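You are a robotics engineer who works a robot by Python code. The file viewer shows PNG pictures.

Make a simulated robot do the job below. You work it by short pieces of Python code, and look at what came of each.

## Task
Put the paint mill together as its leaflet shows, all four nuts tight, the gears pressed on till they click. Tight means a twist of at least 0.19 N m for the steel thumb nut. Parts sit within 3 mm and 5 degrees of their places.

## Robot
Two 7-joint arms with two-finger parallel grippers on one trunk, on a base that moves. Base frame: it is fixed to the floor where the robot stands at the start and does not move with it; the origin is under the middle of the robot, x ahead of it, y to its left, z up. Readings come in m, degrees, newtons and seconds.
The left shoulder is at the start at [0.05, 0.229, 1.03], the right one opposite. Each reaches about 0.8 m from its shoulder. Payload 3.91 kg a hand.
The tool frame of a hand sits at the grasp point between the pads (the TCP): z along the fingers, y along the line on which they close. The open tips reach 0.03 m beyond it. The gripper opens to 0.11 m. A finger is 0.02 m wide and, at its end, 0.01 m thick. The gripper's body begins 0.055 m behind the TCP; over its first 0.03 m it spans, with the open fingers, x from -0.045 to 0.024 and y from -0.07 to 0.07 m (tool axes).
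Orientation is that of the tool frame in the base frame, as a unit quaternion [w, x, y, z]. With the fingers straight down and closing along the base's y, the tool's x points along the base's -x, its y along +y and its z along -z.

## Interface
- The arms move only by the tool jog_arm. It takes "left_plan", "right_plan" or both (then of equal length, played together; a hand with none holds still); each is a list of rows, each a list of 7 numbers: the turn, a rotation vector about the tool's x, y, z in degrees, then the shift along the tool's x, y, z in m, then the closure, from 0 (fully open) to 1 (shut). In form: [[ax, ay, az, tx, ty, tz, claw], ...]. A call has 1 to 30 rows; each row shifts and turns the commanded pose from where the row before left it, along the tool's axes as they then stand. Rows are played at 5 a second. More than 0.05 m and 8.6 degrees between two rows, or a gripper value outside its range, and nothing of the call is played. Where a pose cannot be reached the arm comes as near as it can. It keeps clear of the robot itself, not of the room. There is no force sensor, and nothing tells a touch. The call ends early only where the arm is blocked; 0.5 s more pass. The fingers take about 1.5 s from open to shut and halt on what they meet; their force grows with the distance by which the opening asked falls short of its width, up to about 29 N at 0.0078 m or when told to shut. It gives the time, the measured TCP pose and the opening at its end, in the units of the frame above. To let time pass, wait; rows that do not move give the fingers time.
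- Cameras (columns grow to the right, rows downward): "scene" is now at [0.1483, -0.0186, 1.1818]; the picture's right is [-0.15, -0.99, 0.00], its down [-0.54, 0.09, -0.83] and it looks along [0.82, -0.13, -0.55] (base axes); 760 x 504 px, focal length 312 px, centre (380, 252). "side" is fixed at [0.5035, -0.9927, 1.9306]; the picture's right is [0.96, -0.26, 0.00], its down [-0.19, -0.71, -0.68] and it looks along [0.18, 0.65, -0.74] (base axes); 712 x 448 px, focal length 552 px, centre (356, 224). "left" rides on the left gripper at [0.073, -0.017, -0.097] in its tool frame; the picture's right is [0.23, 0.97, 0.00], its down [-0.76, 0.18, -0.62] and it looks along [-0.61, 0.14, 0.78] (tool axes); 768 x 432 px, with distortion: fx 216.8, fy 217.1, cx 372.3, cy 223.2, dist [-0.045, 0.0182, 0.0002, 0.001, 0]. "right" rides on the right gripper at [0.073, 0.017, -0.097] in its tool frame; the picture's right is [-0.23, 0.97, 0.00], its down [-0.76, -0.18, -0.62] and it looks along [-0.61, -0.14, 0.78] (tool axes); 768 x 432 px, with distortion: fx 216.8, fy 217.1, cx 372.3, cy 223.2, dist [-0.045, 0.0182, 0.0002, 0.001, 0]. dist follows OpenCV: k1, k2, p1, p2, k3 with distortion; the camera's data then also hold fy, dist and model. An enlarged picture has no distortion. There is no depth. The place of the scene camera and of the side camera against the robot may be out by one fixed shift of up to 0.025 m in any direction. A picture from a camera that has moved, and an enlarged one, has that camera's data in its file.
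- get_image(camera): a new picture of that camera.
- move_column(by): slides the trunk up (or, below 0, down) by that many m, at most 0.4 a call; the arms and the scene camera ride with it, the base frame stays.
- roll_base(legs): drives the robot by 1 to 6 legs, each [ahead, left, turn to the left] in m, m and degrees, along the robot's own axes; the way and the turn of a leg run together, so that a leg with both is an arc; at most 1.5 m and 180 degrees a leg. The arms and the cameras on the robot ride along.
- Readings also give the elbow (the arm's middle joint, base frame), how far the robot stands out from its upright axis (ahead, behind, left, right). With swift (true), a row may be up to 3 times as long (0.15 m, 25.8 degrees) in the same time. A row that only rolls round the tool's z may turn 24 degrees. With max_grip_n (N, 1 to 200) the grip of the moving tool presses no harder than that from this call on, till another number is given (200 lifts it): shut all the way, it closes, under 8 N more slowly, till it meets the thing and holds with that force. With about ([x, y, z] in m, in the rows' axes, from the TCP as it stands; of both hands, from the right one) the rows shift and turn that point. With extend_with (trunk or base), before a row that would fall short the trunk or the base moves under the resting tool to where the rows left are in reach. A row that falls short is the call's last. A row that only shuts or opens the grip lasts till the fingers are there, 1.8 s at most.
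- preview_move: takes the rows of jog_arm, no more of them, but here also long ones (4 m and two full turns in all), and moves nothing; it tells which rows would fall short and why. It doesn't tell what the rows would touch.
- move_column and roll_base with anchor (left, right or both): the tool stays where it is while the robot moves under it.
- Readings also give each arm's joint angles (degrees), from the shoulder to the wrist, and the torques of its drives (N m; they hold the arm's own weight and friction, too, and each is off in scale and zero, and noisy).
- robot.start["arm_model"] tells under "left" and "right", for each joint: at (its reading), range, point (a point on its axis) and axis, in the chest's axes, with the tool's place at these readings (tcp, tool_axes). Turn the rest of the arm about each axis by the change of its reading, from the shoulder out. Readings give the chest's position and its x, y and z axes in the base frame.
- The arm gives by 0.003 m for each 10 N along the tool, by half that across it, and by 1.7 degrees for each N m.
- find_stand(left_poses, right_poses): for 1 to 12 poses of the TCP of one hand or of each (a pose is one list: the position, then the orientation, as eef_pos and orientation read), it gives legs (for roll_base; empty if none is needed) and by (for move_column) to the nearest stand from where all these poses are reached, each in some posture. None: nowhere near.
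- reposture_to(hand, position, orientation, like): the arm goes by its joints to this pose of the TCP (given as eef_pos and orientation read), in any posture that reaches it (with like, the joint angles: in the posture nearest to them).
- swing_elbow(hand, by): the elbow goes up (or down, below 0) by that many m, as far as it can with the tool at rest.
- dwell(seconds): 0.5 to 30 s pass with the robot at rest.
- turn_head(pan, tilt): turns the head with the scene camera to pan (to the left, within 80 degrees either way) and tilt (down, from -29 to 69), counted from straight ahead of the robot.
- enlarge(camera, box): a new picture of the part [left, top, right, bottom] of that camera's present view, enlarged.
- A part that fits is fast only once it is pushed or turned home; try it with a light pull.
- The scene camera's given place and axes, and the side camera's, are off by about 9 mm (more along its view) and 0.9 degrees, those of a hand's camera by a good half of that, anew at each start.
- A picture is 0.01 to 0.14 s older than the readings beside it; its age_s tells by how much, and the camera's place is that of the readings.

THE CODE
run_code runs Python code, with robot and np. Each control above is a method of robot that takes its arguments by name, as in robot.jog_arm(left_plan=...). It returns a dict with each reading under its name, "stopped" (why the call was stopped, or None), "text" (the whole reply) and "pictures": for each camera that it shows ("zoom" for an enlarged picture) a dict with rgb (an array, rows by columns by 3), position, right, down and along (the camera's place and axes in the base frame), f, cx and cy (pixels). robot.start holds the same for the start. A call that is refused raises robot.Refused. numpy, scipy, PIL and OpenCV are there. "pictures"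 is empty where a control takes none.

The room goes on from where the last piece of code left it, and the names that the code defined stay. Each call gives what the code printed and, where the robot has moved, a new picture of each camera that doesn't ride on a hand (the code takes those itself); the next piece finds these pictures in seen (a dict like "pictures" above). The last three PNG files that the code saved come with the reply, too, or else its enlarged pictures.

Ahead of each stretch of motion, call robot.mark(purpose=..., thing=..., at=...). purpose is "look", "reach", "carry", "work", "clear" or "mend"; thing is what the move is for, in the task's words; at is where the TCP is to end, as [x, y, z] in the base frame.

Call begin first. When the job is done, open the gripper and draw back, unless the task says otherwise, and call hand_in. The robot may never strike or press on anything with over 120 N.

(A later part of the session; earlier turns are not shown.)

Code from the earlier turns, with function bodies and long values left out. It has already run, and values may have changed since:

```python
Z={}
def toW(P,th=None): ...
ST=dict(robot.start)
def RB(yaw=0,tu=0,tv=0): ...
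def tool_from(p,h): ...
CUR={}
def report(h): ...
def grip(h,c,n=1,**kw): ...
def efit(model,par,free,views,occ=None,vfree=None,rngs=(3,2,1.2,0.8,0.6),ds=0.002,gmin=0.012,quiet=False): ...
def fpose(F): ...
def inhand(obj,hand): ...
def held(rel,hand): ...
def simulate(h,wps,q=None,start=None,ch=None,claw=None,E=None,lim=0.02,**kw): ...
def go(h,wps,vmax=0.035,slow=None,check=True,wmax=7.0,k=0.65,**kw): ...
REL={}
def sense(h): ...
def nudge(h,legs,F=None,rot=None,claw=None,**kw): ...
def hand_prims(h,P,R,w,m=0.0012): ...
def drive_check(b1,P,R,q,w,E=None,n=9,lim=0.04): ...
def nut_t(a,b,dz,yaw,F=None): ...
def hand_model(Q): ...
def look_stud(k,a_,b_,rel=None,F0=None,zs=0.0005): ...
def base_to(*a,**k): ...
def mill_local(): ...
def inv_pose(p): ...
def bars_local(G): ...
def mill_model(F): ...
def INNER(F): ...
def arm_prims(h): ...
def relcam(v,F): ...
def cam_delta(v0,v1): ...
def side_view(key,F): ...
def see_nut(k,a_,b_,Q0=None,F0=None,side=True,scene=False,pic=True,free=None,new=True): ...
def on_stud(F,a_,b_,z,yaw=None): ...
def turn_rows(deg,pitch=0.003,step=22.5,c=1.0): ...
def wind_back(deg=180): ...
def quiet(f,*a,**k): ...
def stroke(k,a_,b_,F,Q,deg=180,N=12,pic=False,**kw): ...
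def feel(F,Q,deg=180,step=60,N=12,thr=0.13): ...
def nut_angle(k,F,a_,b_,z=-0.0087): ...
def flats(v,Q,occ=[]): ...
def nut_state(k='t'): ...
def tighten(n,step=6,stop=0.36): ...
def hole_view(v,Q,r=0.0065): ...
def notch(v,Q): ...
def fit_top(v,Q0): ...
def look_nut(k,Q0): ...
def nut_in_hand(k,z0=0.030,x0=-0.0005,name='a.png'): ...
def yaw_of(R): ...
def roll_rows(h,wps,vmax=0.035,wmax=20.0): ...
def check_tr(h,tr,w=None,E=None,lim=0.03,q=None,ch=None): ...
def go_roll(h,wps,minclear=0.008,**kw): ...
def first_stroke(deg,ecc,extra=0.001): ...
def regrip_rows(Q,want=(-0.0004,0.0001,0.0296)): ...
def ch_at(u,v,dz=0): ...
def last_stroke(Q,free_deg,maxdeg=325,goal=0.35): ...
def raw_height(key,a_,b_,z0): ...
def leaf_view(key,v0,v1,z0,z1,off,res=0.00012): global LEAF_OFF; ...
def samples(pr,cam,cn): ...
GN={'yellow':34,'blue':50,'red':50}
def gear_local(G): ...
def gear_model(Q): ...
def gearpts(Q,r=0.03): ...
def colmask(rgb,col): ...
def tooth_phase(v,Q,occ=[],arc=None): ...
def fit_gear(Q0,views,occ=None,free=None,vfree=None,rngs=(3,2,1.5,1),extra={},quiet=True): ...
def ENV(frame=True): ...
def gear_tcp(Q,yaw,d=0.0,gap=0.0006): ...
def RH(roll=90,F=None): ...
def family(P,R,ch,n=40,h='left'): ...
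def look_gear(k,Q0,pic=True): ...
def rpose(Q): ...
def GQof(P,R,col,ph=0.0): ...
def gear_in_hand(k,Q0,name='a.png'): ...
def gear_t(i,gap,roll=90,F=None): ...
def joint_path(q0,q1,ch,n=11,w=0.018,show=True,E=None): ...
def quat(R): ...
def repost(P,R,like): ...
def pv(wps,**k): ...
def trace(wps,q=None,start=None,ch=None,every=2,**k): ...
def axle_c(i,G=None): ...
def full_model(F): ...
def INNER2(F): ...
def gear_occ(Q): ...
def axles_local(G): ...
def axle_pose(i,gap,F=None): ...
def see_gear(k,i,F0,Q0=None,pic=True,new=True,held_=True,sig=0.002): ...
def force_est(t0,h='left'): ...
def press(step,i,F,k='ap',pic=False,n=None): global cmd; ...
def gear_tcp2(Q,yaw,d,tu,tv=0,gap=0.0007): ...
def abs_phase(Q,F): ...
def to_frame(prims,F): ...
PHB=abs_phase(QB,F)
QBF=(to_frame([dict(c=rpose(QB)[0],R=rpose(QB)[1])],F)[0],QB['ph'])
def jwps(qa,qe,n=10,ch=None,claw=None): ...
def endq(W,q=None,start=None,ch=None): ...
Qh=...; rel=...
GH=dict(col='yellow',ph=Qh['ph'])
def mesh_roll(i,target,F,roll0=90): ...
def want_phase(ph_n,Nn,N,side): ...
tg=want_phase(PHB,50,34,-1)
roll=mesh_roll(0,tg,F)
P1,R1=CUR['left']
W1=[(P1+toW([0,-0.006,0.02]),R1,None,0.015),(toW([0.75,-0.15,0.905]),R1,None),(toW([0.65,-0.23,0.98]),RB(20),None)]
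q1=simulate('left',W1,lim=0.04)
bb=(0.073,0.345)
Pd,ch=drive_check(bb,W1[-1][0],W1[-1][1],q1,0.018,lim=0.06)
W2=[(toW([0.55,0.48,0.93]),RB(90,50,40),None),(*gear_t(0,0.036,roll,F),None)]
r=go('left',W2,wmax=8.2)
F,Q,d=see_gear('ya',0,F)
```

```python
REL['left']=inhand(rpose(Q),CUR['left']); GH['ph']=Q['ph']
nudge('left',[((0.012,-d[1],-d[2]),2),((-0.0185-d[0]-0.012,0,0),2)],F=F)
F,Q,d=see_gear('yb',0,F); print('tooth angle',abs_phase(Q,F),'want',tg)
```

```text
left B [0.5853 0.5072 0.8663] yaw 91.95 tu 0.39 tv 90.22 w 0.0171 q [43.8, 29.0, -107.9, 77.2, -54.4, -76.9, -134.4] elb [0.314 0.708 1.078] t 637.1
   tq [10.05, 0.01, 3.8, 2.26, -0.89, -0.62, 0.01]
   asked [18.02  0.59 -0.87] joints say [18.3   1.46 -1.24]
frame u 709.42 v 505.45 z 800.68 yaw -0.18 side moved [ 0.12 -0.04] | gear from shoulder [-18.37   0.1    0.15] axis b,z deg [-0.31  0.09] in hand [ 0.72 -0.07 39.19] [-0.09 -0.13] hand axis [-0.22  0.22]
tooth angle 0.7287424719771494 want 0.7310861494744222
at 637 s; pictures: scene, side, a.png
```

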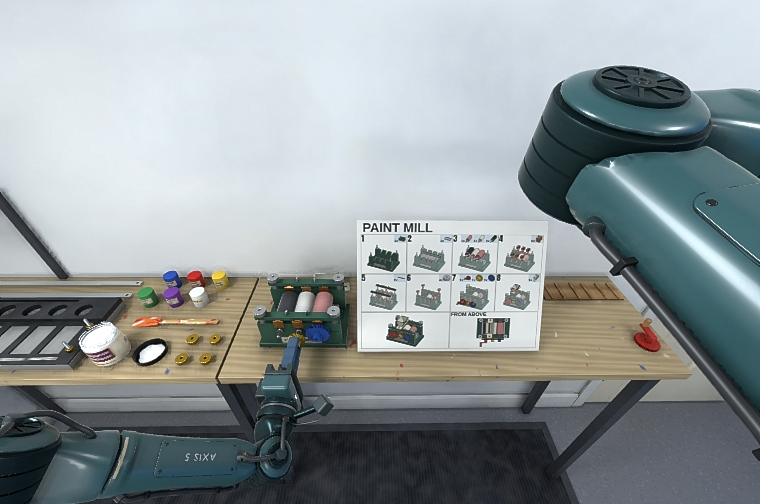

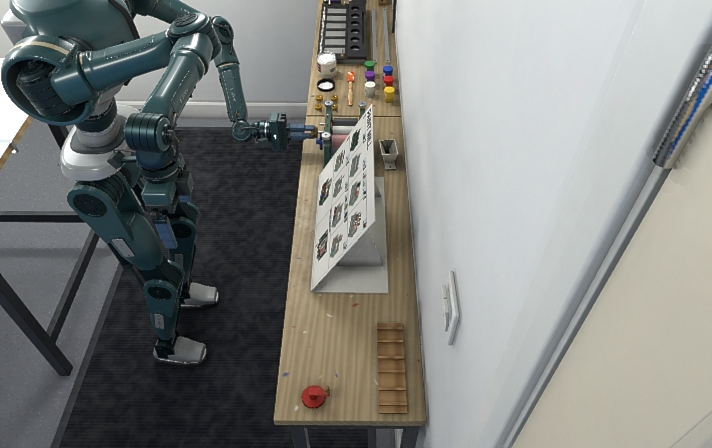

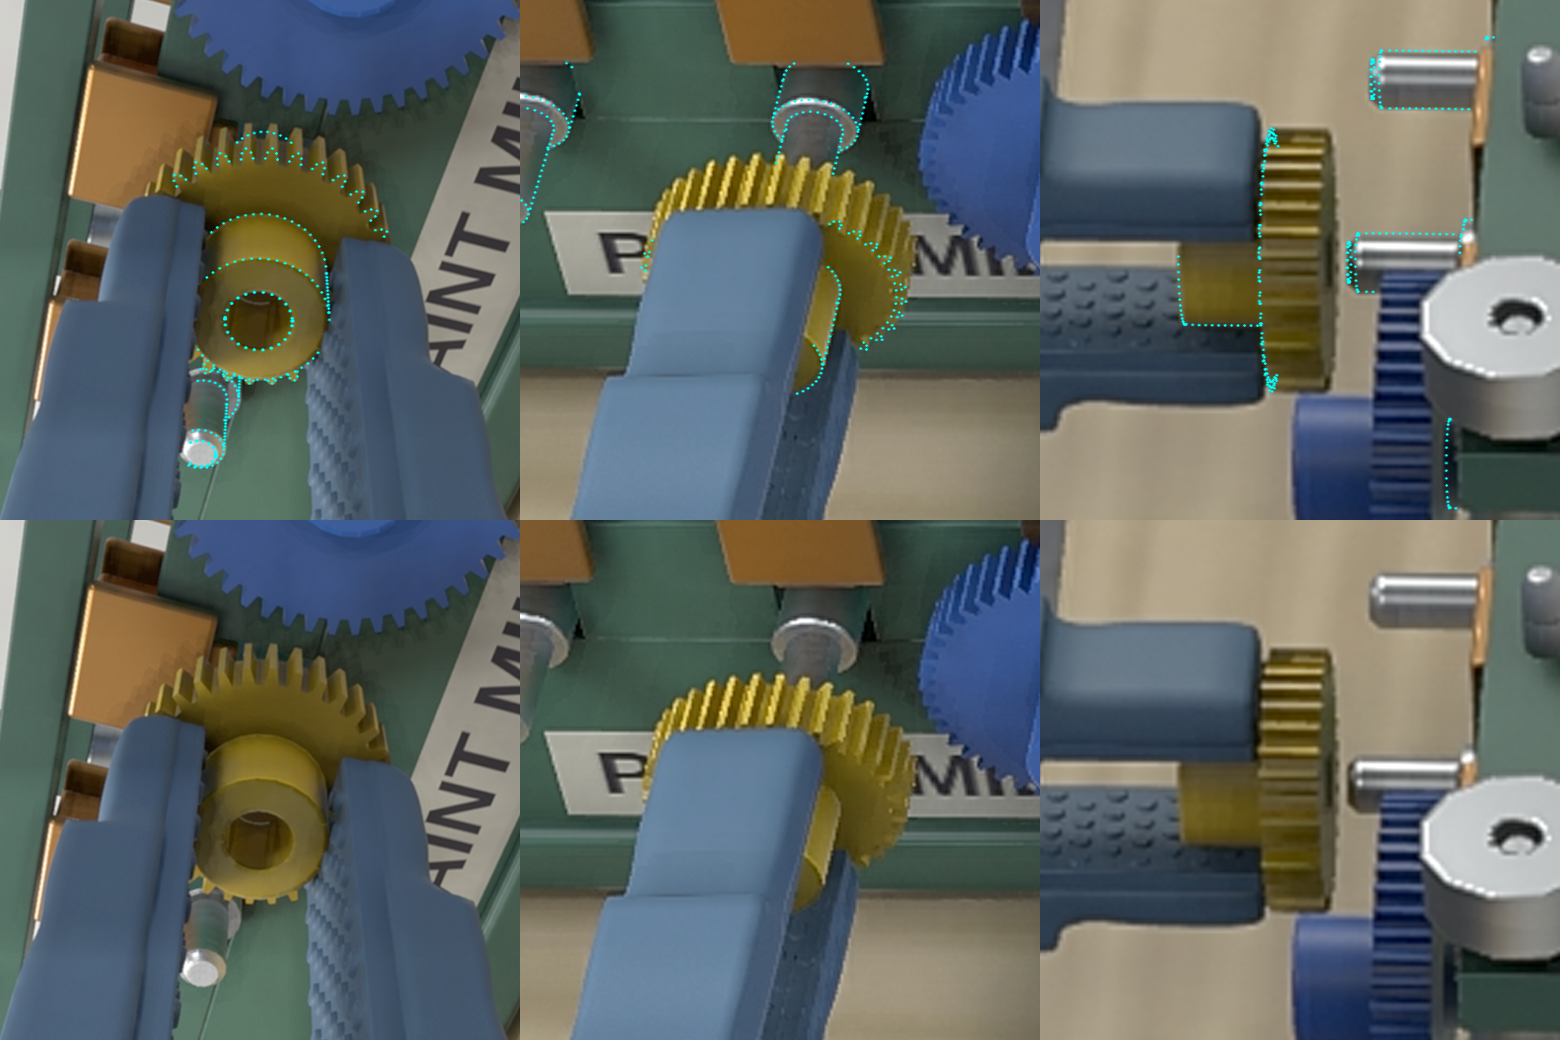

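```python
def fixed_gear(QF,col,F):
    P,R=fpose(F); return GQof(P+R@QF[0]['c'],R@QF[0]['R'],col,QF[1])
Qb=fixed_gear(QBF,'blue',F); v=Z['VV'][0]; oc=hand_prims('left',*tool_from(v['raw'],'left'),0.018,0.0006)+gear_occ(Q)
Qb2,_=efit(gear_model,dict(Qb,teeth=True),dict(u=.0005,v=.0005,z=.0005,ph=.02),[v],[oc],rngs=(0.7,0.5,0.4,0.3),ds=0.0007,quiet=True); print('blue now',abs_phase(Qb2,F),PHB)
if abs(abs_phase(Qb2,F)-PHB)<0.6:
    TQ0=np.array(ST['left_joint torques']); cmd=d[0]
    F,Q,d=press(-0.004-cmd,0,F,k='yc',pic=True,n=7); print('tooth angle',abs_phase(Q,F))
```

```text
blue now 3.066399104776189 3.102861418357393
aim -4.0 force [-0.5 -0.3  0. ] tq [10.31, -0.22, 3.28, 2.57, -0.92, -0.58, 0.05]
frame u 708.87 v 504.44 z 801.07 yaw -0.07 side moved [ 0.14 -0.04] | gear from shoulder [-2.68 -0.21 -0.61] axis b,z deg [-0.25  0.34] in hand [ 0.6  -0.09 39.32] [0.02 0.07] hand axis [-0.28  0.27]
tooth angle 0.8724052491970458
at 639 s; pictures: scene, side, a.png
```

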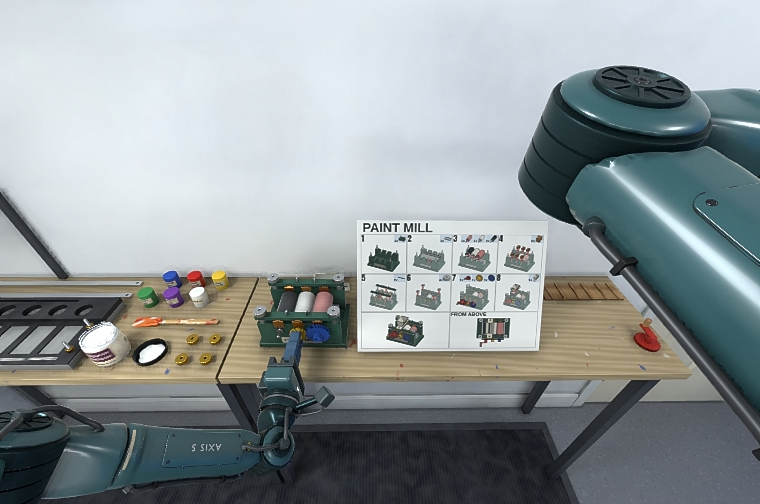

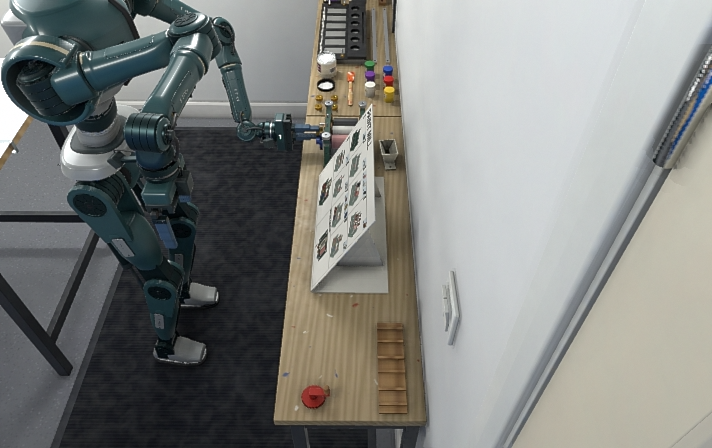

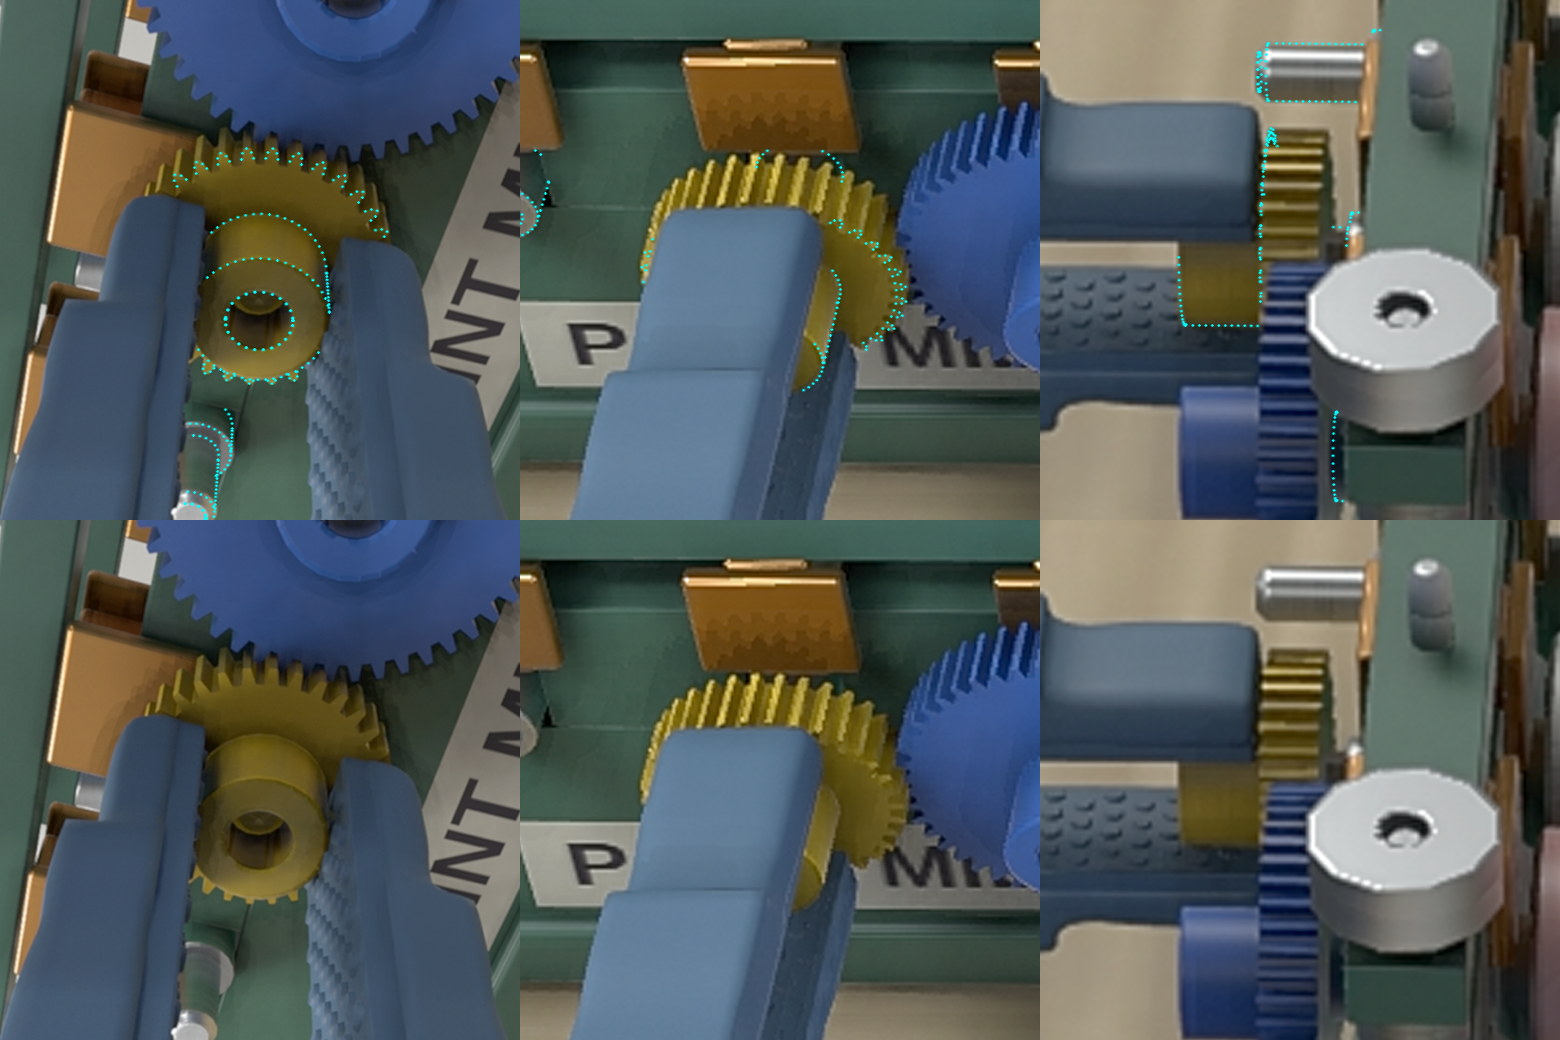

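```python
robot.mark(purpose='work',thing='yellow gear',at=[float(x) for x in gear_t(0,0.0,roll,F)[0]])
TQ0=np.array(ST['left_joint torques']); cmd=d[0]
F,Q,d=press(0.006-cmd,0,F,k='yd',n=5)
F,Q,d=press(0.005,0,F,k='ye',pic=True,n=3)
```

```text
aim 6.0 force [ 5.3 -0.  -0. ] tq [12.09, -0.26, 4.64, 1.17, -0.96, -0.57, 0.08]
frame u 708.88 v 504.60 z 800.36 yaw -0.06 side moved [ 0.14 -0.02] | gear from shoulder [ 0.69  0.02 -0.39] axis b,z deg [-0.38  0.14] in hand [ 0.67 -0.09 39.23] [-0.    0.01] hand axis [-0.38  0.13]
aim 11.0 force [18.4 -0.3 -4. ] tq [15.43, 0.13, 6.68, -1.06, -0.37, 0.13, 0.13]
frame u 709.39 v 504.73 z 800.21 yaw 0.01 side moved [ 0.15 -0.03] | gear from shoulder [ 0.72 -0.01 -0.39] axis b,z deg [-0.48  0.22] in hand [ 0.64 -0.08 39.2 ] [ 0.04 -0.06] hand axis [-0.52  0.28]
at 641 s; pictures: scene, side, a.png
```

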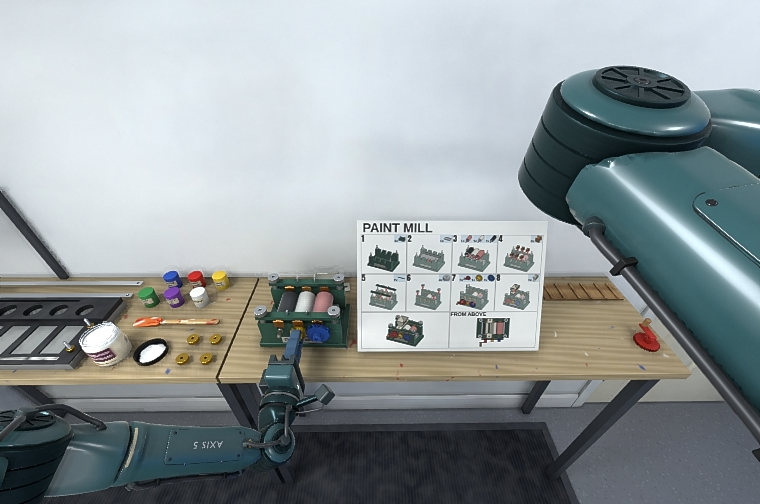

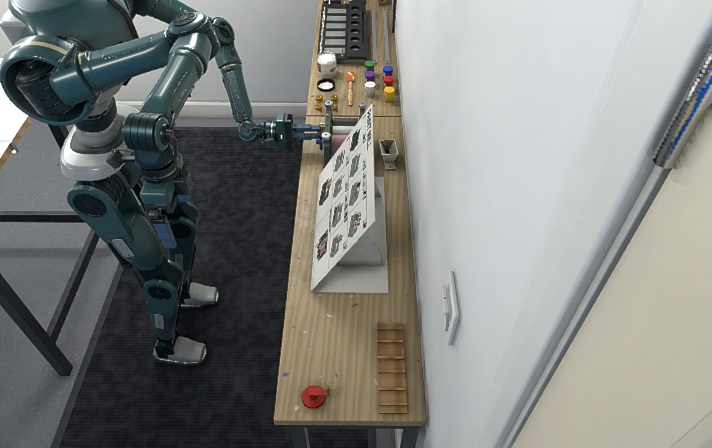

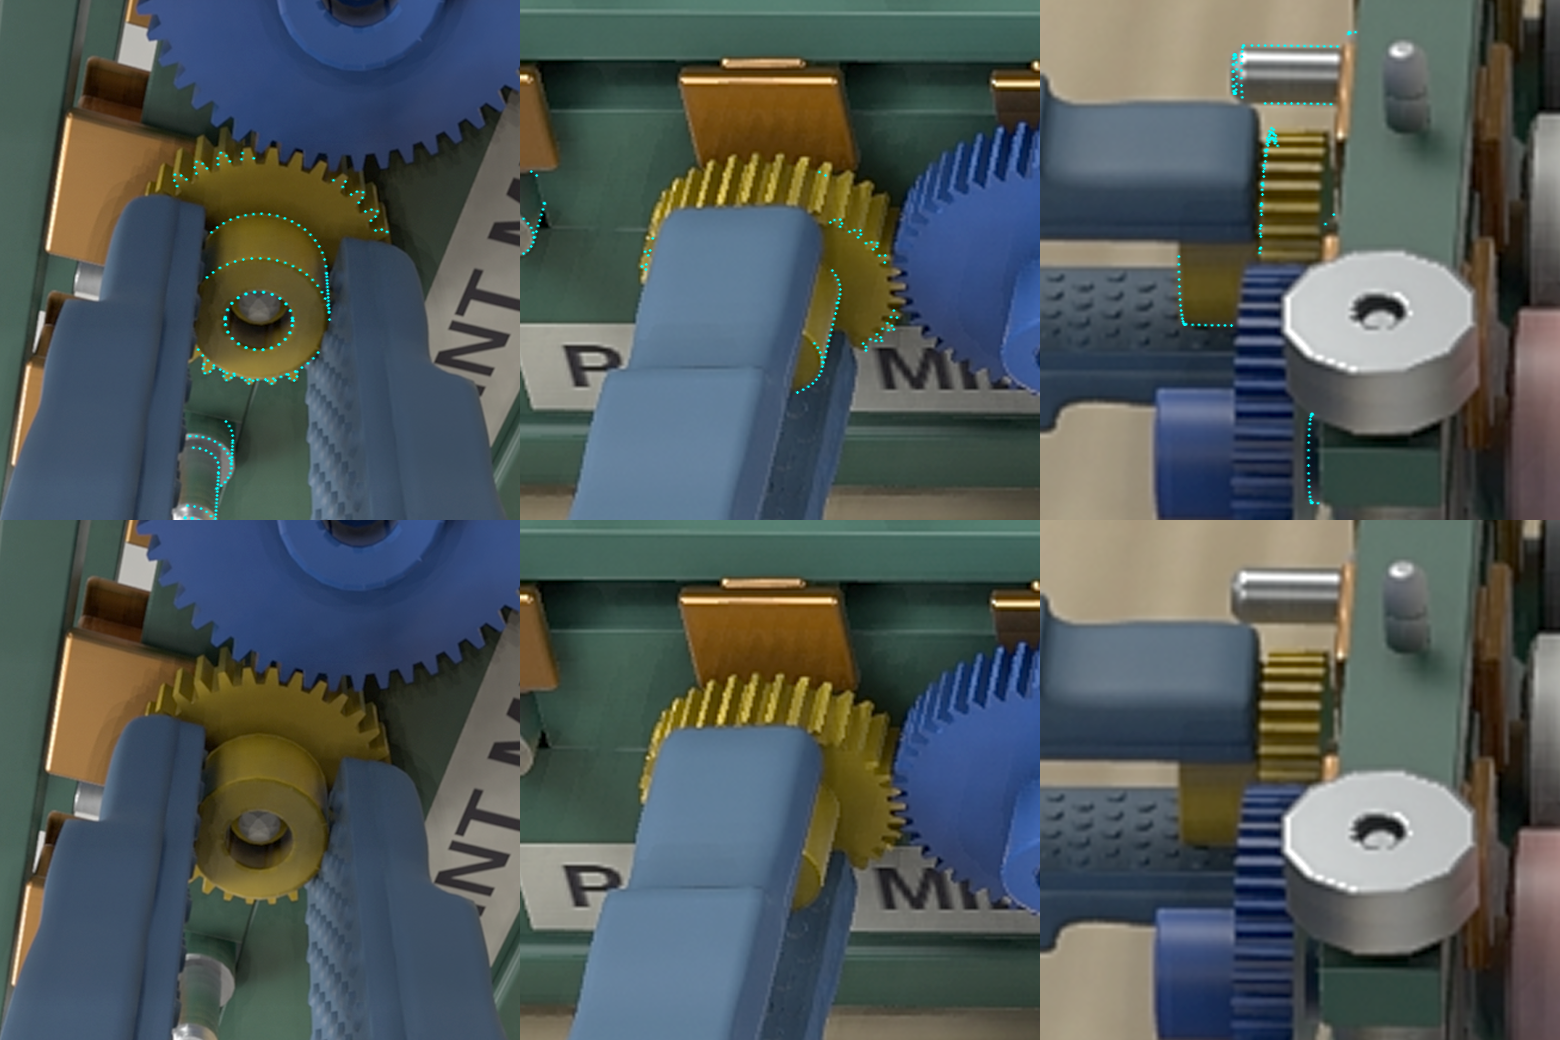

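```python
F,Q,d=press(-0.0045-cmd,0,F,k='yf',pic=True,n=6); print('tooth angle',abs_phase(Q,F))
```

```text
aim -4.5 force [-1.4  1.8  1.1] tq [9.84, 0.8, 3.56, 1.91, -0.85, -1.04, 0.05]
frame u 708.82 v 504.83 z 799.43 yaw -0.12 side moved [ 0.11 -0.05] | gear from shoulder [-5.77  0.59 -0.23] axis b,z deg [-0.39 -0.14] in hand [ 0.52  0.07 39.19] [ 0.02 -0.34] hand axis [-0.4  0.2]
tooth angle 0.9749845295015387
at 643 s; pictures: scene, side, a.png
```

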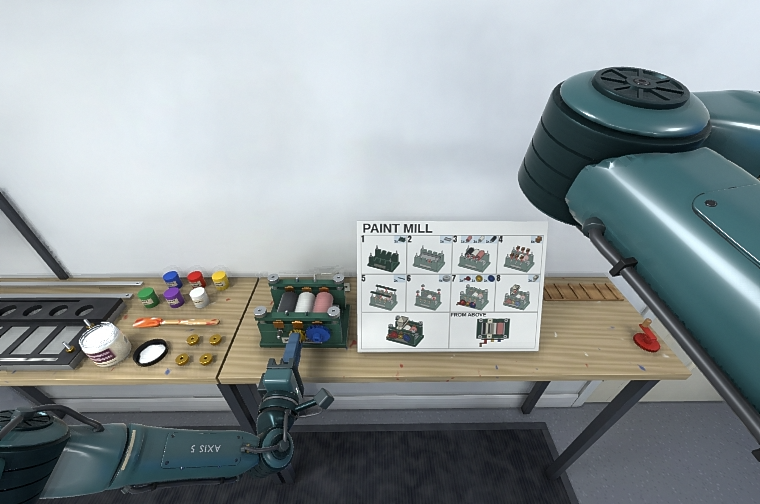

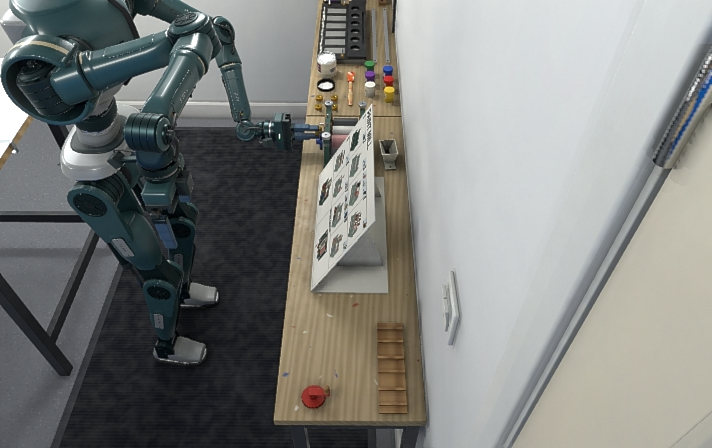

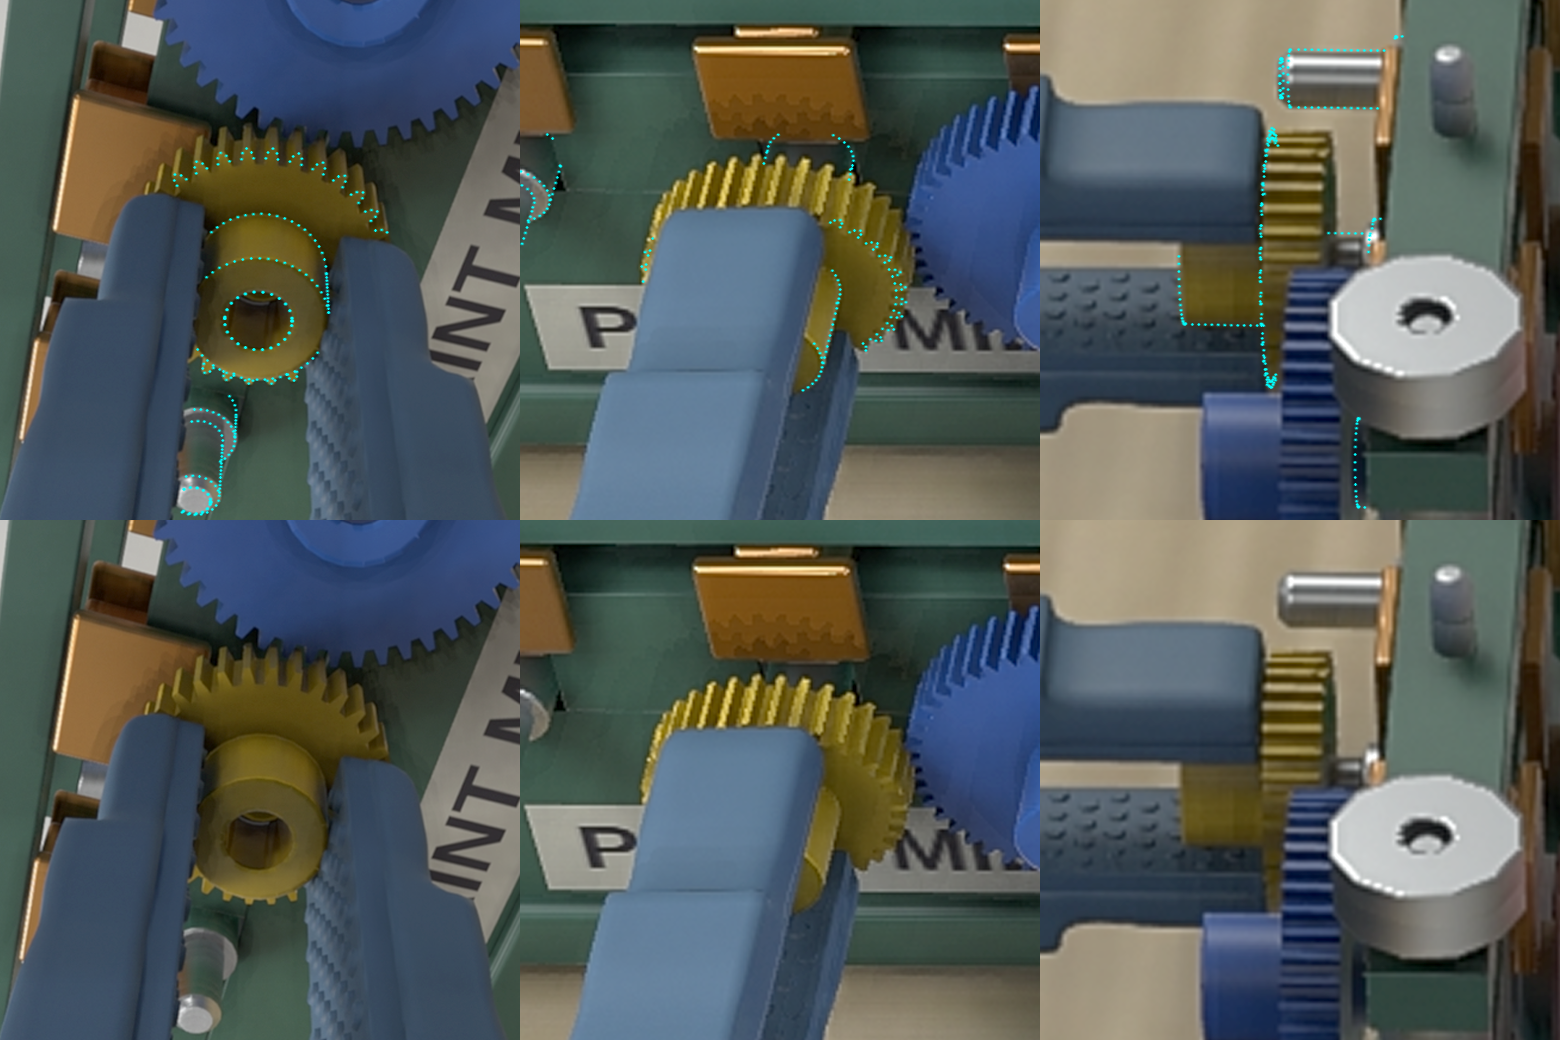

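```python
robot.mark(purpose='mend',thing='yellow gear',at=[float(x) for x in gear_t(0,0.0185,roll,F)[0]])
nudge('left',[((-0.0185-d[0],-0.0003,0),4)],F=F)
F,Q,d=see_gear('yg',0,F); print('tooth angle',abs_phase(Q,F))
def neighbour_phase(QF,col):
    Qb=fixed_gear(QF,col,F); v=Z['VV'][0]; oc=hand_prims('left',*tool_from(v['raw'],'left'),0.018,0.0006)+gear_occ(Q)
    Qb['ph']=tooth_phase(v,Qb,oc)[0]
    Qb2,_=efit(gear_model,dict(Qb,teeth=True),dict(u=.0005,v=.0005,z=.0005,ph=.02),[v],[oc],rngs=(0.7,0.5,0.4,0.3),ds=0.0007,quiet=True); return abs_phase(Qb2,F)
pb=neighbour_phase(QBF,'blue'); print('blue',pb,'want',want_phase(pb,50,34,-1))
```

```text
left B [0.5851 0.5058 0.8656] yaw 91.92 tu 0.43 tv 90.29 w 0.0171 q [44.1, 28.6, -108.5, 76.7, -54.1, -77.1, -134.0] elb [0.318 0.705 1.077] t 643.6
   tq [9.11, 0.04, 3.19, 2.56, -1.18, -0.68, 0.12]
   asked [-12.73  -0.3    0.  ] joints say [-11.78  -0.69   0.77]
frame u 708.79 v 504.22 z 800.24 yaw -0.10 side moved [ 0.1  -0.04] | gear from shoulder [-18.05   0.15  -0.13] axis b,z deg [-0.35  0.04] in hand [ 0.62 -0.01 39.06] [-0.01 -0.26] hand axis [-0.33  0.29]
tooth angle 0.8769301670445007
blue 3.0727064339717325 want 0.7754317147474524
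at 644 s; pictures: scene, side, a.png
```

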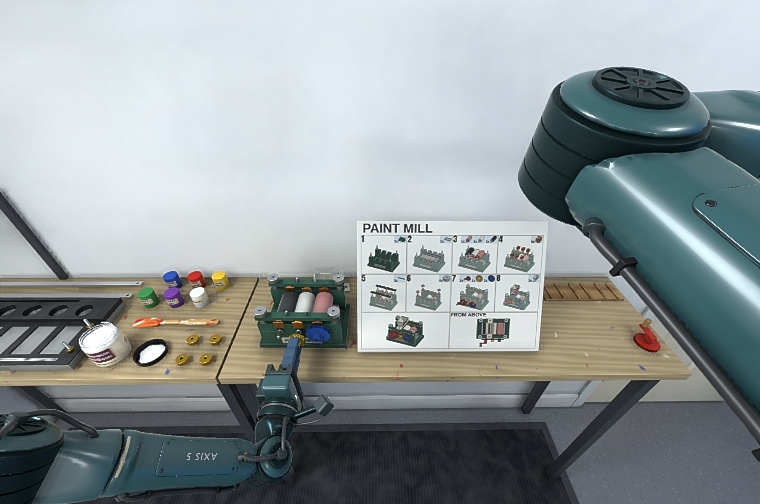

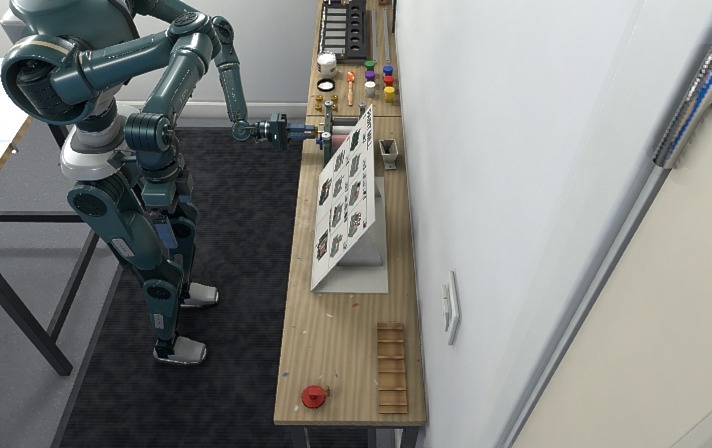

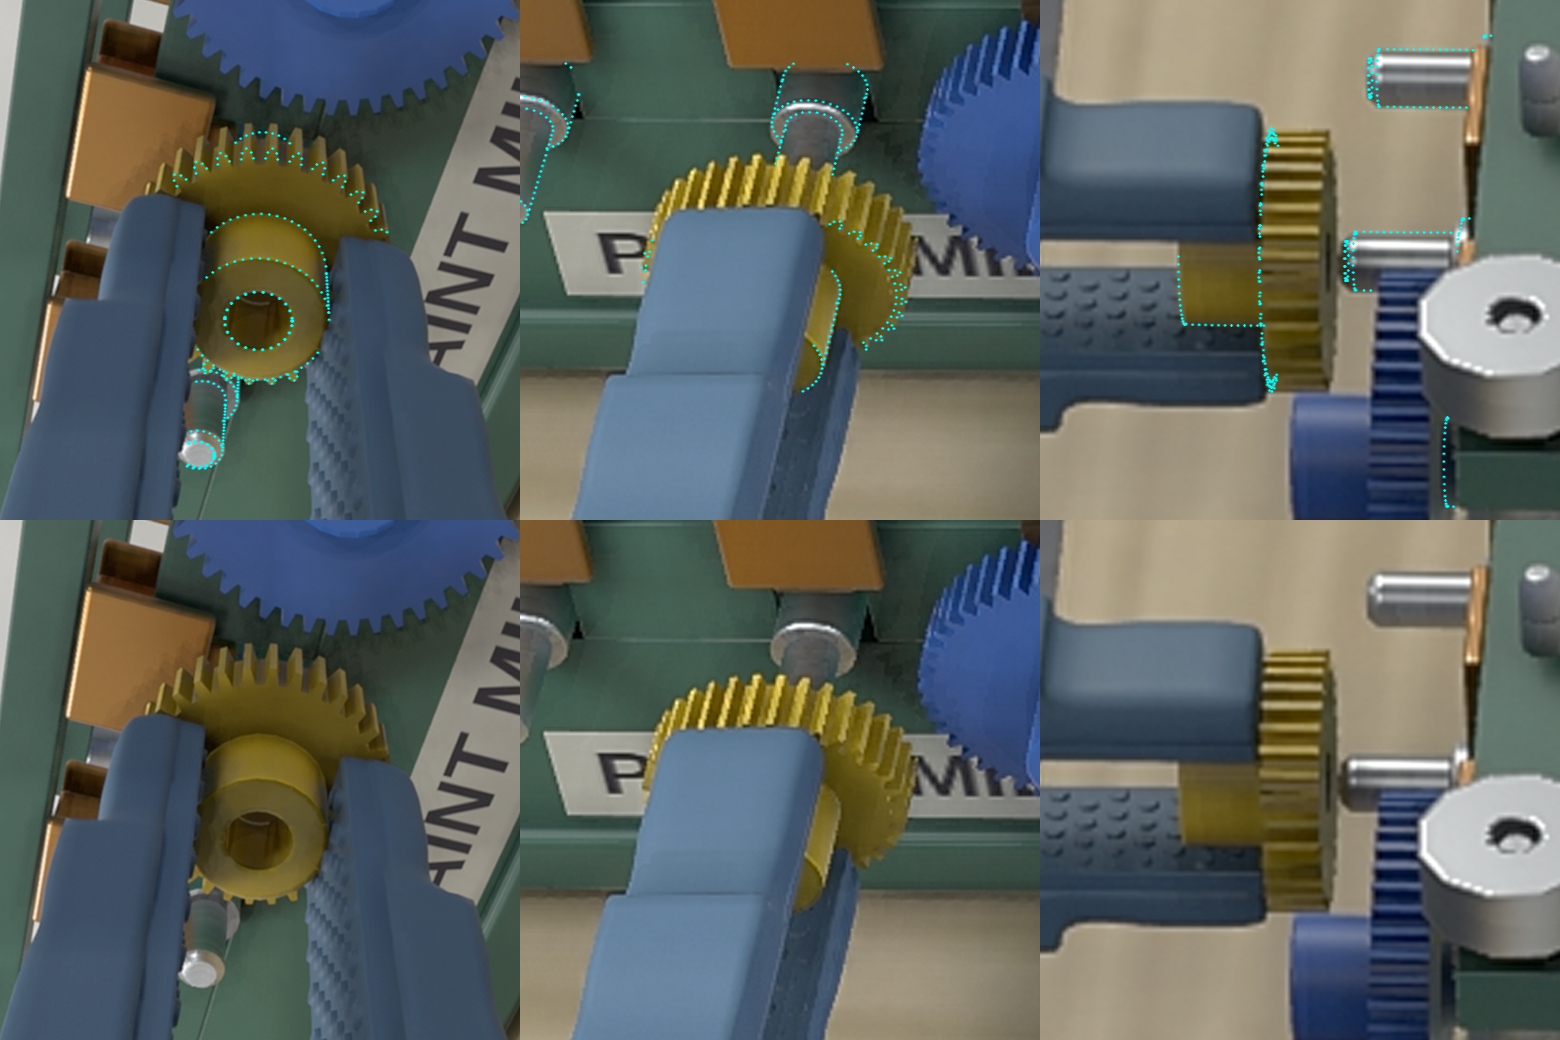

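```python
robot.mark(purpose='work',thing='yellow gear',at=[float(x) for x in gear_t(0,0.0,roll,F)[0]])
cmd=d[0]
F,Q,d=press(0.009-cmd,0,F,k='yh',n=13)
if d[0]>0.0002:
    F,Q,d=press(0.0045,0,F,k='yi',pic=True,n=3)
```

```text
aim 9.0 force [14.7 -0.7 -2.3] tq [15.47, -0.24, 6.09, 0.7, -0.61, -0.1, 0.03]
frame u 709.18 v 504.42 z 799.51 yaw -0.14 side moved [ 0.15 -0.03] | gear from shoulder [ 0.69 -0.17 -0.36] axis b,z deg [-0.36  0.24] in hand [ 0.64 -0.08 38.98] [ 0.02 -0.03] hand axis [-0.38  0.27]
aim 13.5 force [22.7 -0.6 -5.6] tq [16.67, -0.07, 7.14, -1.63, -0.15, 0.41, 0.1]
frame u 709.80 v 504.54 z 799.36 yaw -0.05 side moved [ 0.16 -0.03] | gear from shoulder [ 0.7  -0.22 -0.38] axis b,z deg [-0.4   0.32] in hand [ 0.58 -0.14 38.52] [0.13 0.05] hand axis [-0.53  0.28]
at 647 s; pictures: scene, side, a.png
```

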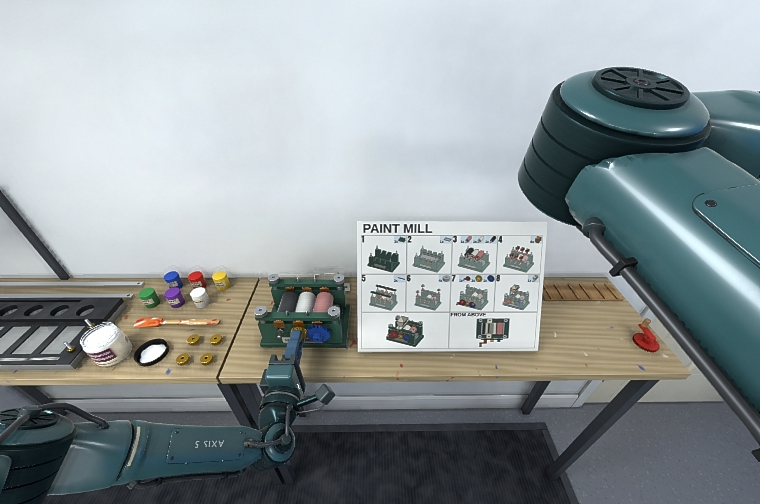

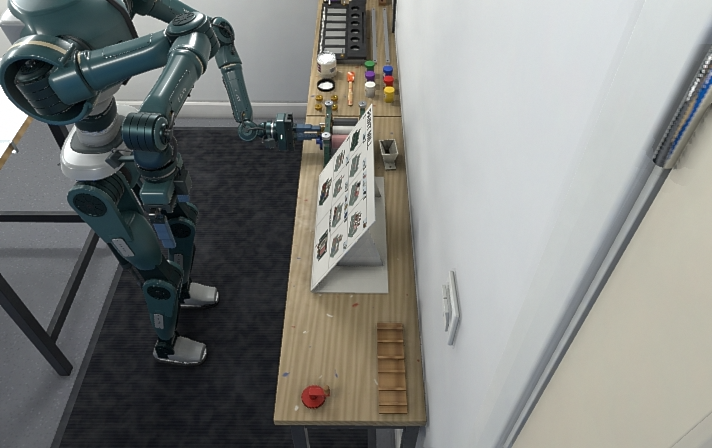

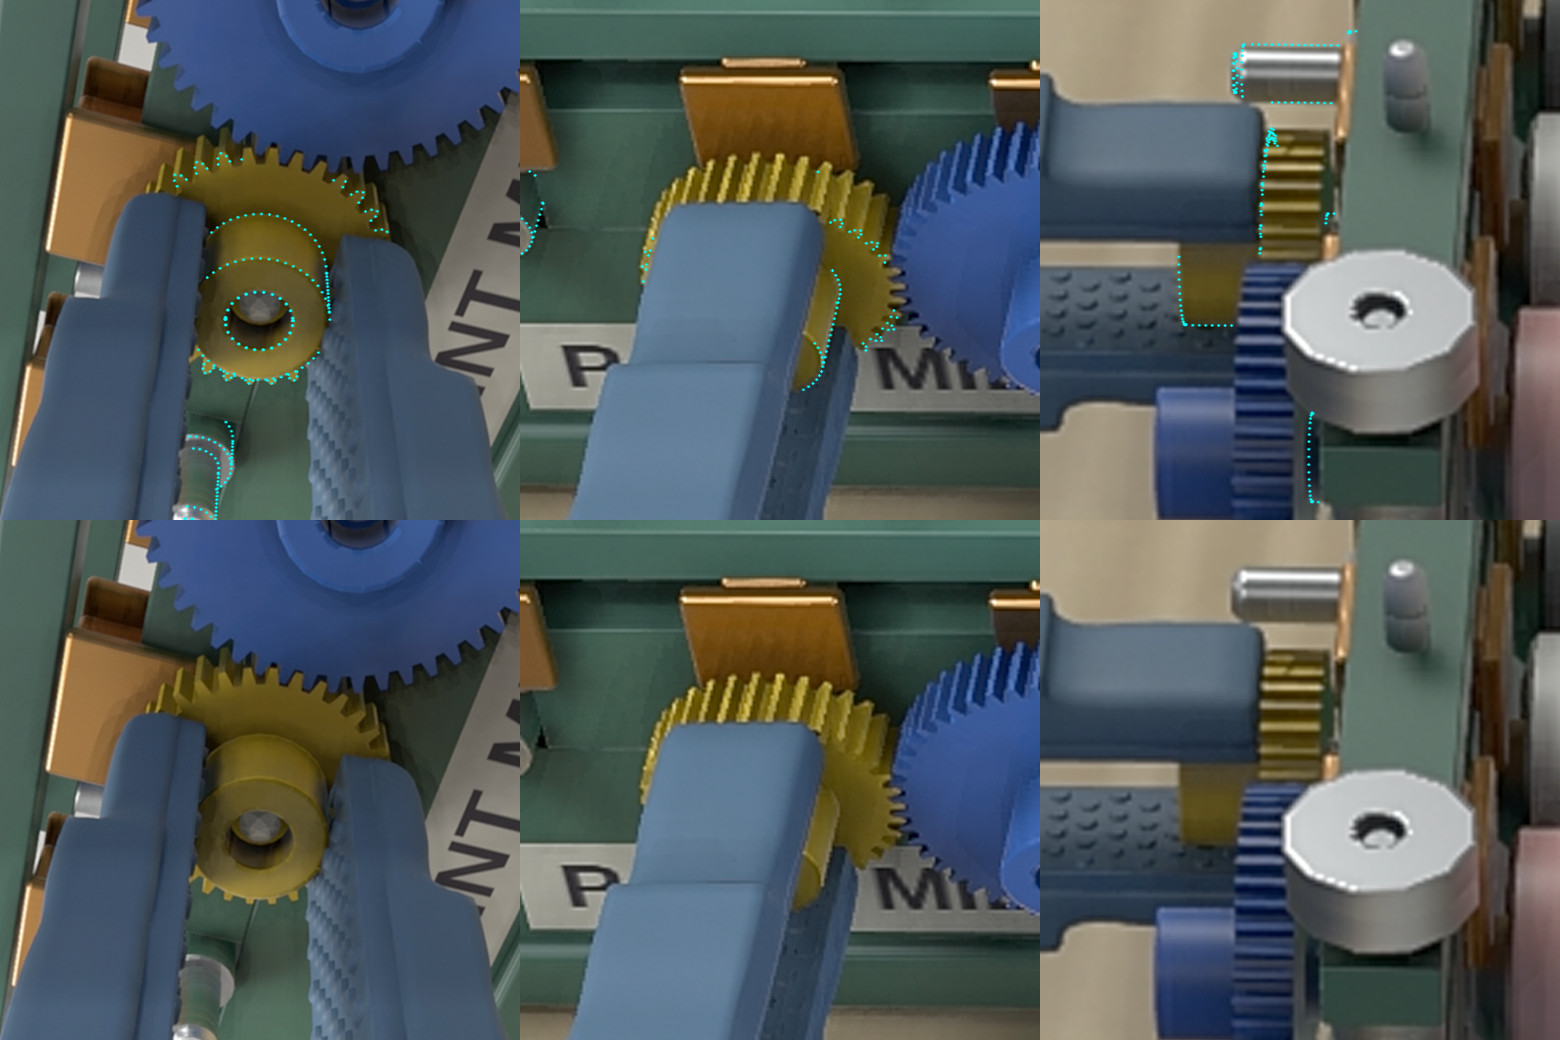

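```python
F,Q,d=press(-0.0012-cmd,0,F,k='yj',n=6)
if d[0]>-0.0011:
    F,Q,d=press(-0.002,0,F,k='yk',pic=True,n=2)
print('tooth angle',abs_phase(Q,F))
```

```text
aim -1.2 force [-1.6  0.5  1. ] tq [9.54, -0.14, 3.21, 1.73, -1.08, -0.81, 0.08]
frame u 708.77 v 504.85 z 800.99 yaw -0.05 side moved [ 0.14 -0.03] | gear from shoulder [-0.49 -0.33 -0.35] axis b,z deg [-0.24  0.19] in hand [ 0.56 -0.08 38.6 ] [ 0.15 -0.03] hand axis [-0.38  0.22]
aim -3.2 force [-7.   2.3  1.8] tq [8.17, 0.83, 2.38, 2.98, -0.85, -1.24, -0.01]
frame u 708.82 v 505.18 z 800.84 yaw 0.01 side moved [ 0.14 -0.04] | gear from shoulder [-0.44 -0.29 -0.4 ] axis b,z deg [-0.48  0.23] in hand [ 0.58 -0.1  38.56] [0.09 0.02] hand axis [-0.57  0.21]
tooth angle 0.8893245568703012
at 649 s; pictures: scene, side, a.png
```

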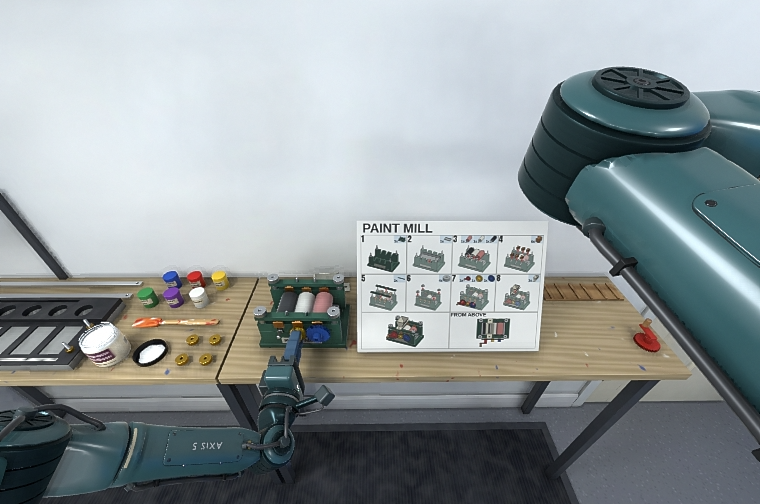

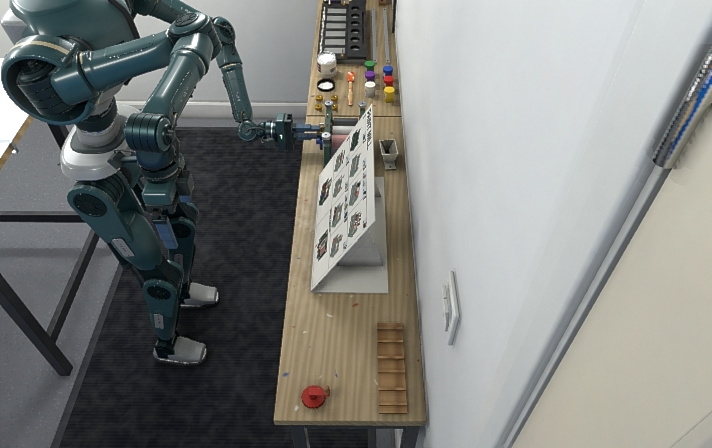

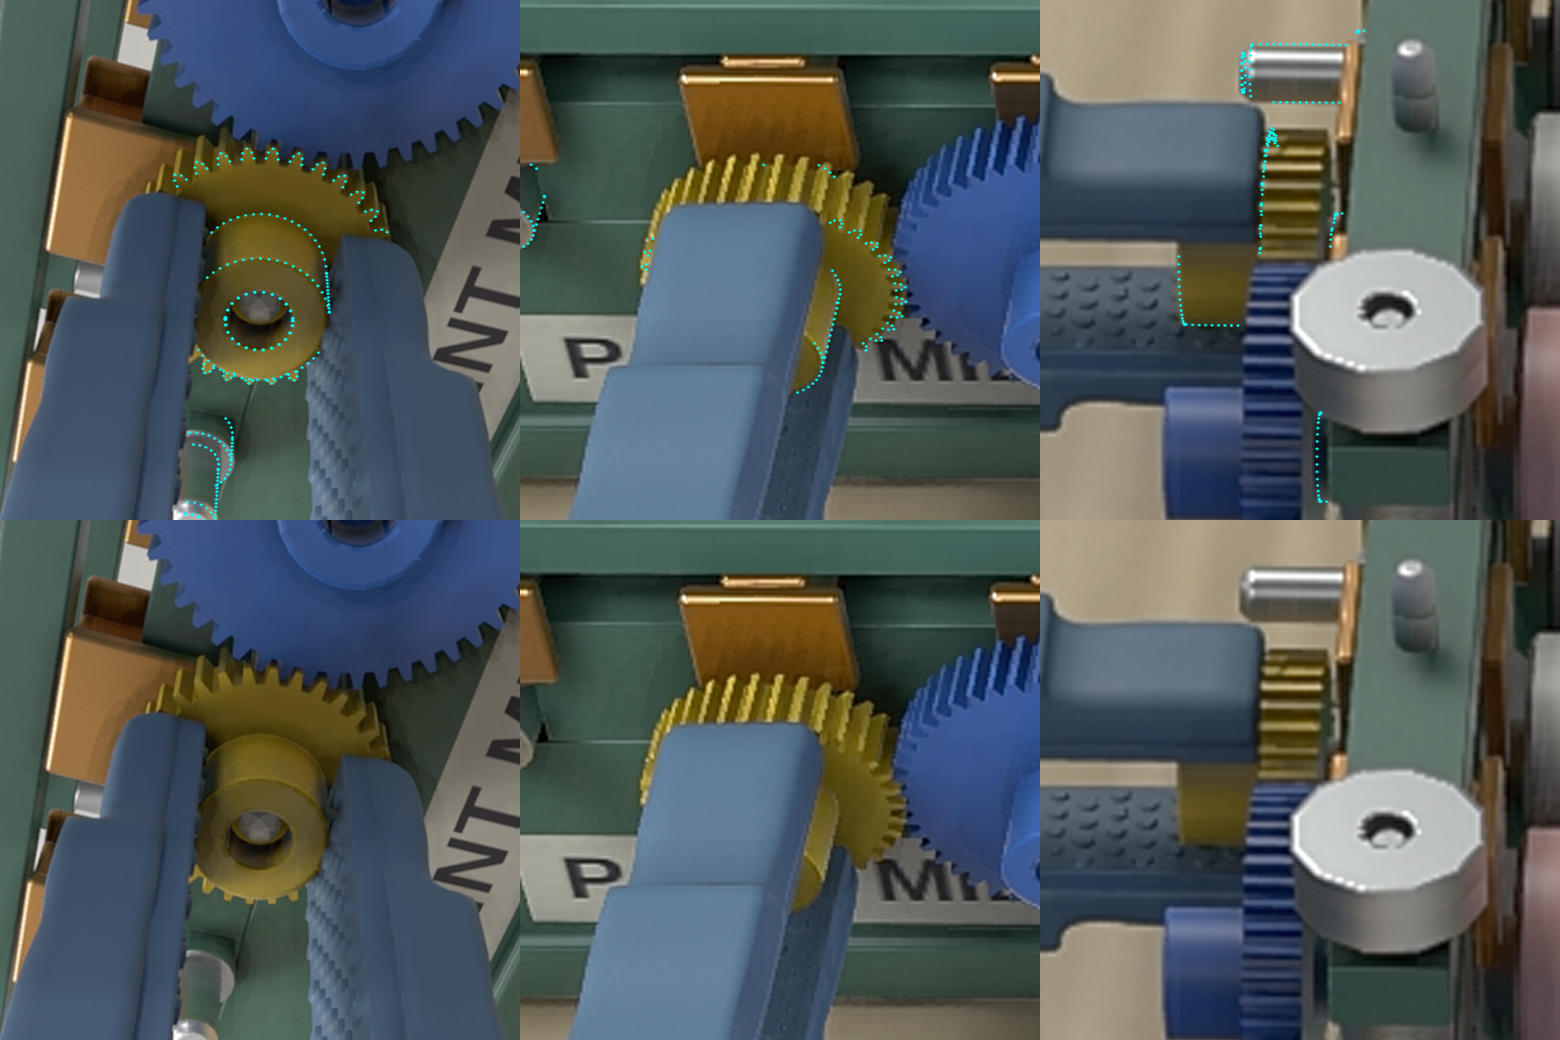

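```python
QY=dict(Q)
robot.mark(purpose='clear',thing='yellow gear',at=[float(x) for x in CUR['left'][0]+toW([-0.03,0,0])])
nudge('left',[((0.0032,0,0),2)],F=F)
grip('left',0.73)
P0,R0=CUR['left']
go('left',[(P0+toW([-0.03,0,0.0]),R0,None)],vmax=0.02)
F,QY,d=see_gear('yl',0,F,Q0=QY); print('yellow tooth angle',abs_phase(QY,F),'blue',neighbour_phase(QBF,'blue'))
```

```text
left B [0.6038 0.5062 0.8657] yaw 92.05 tu 0.61 tv 90.26 w 0.0171 q [44.7, 27.4, -107.4, 73.4, -53.9, -74.3, -132.9] elb [0.323 0.697 1.079] t 650.0
   tq [9.87, 0.35, 3.2, 1.6, -0.64, -0.95, 0.09]
   asked [3.2 0.  0. ] joints say [ 0.5  -0.43 -0.18]
left B [0.6039 0.5073 0.8659] yaw 91.95 tu 0.33 tv 90.20 w 0.0298 q [44.7, 27.5, -107.3, 73.4, -53.7, -74.4, -133.0] elb [0.321 0.698 1.078] t 650.5
   tq [10.09, 0.1, 3.22, 2.91, -1.02, -0.6, 0.07]
left B [0.5736 0.5062 0.8659] yaw 91.90 tu 0.39 tv 90.21 w 0.0298 q [42.8, 29.6, -107.9, 78.8, -55.1, -78.2, -135.1] elb [0.313 0.711 1.078] t 651.6
   tq [8.88, 0.32, 3.1, 2.51, -1.12, -0.76, 0.04]
   rows 3 err mm [-0.3  -1.15 -0.07] deg [ 0.04 -0.02 -0.05]
frame u 709.15 v 504.53 z 800.51 yaw -0.17 side moved [ 0.13 -0.02] | gear from shoulder [-0.36  0.12 -0.45] axis b,z deg [-0.23  0.15] in hand [ 0.46  0.37 68.61] [-0.02 -0.05] hand axis [-0.22  0.21]
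yellow tooth angle 1.0578344200801268 blue 3.0919134557977523
at 652 s; pictures: scene, side, a.png
```

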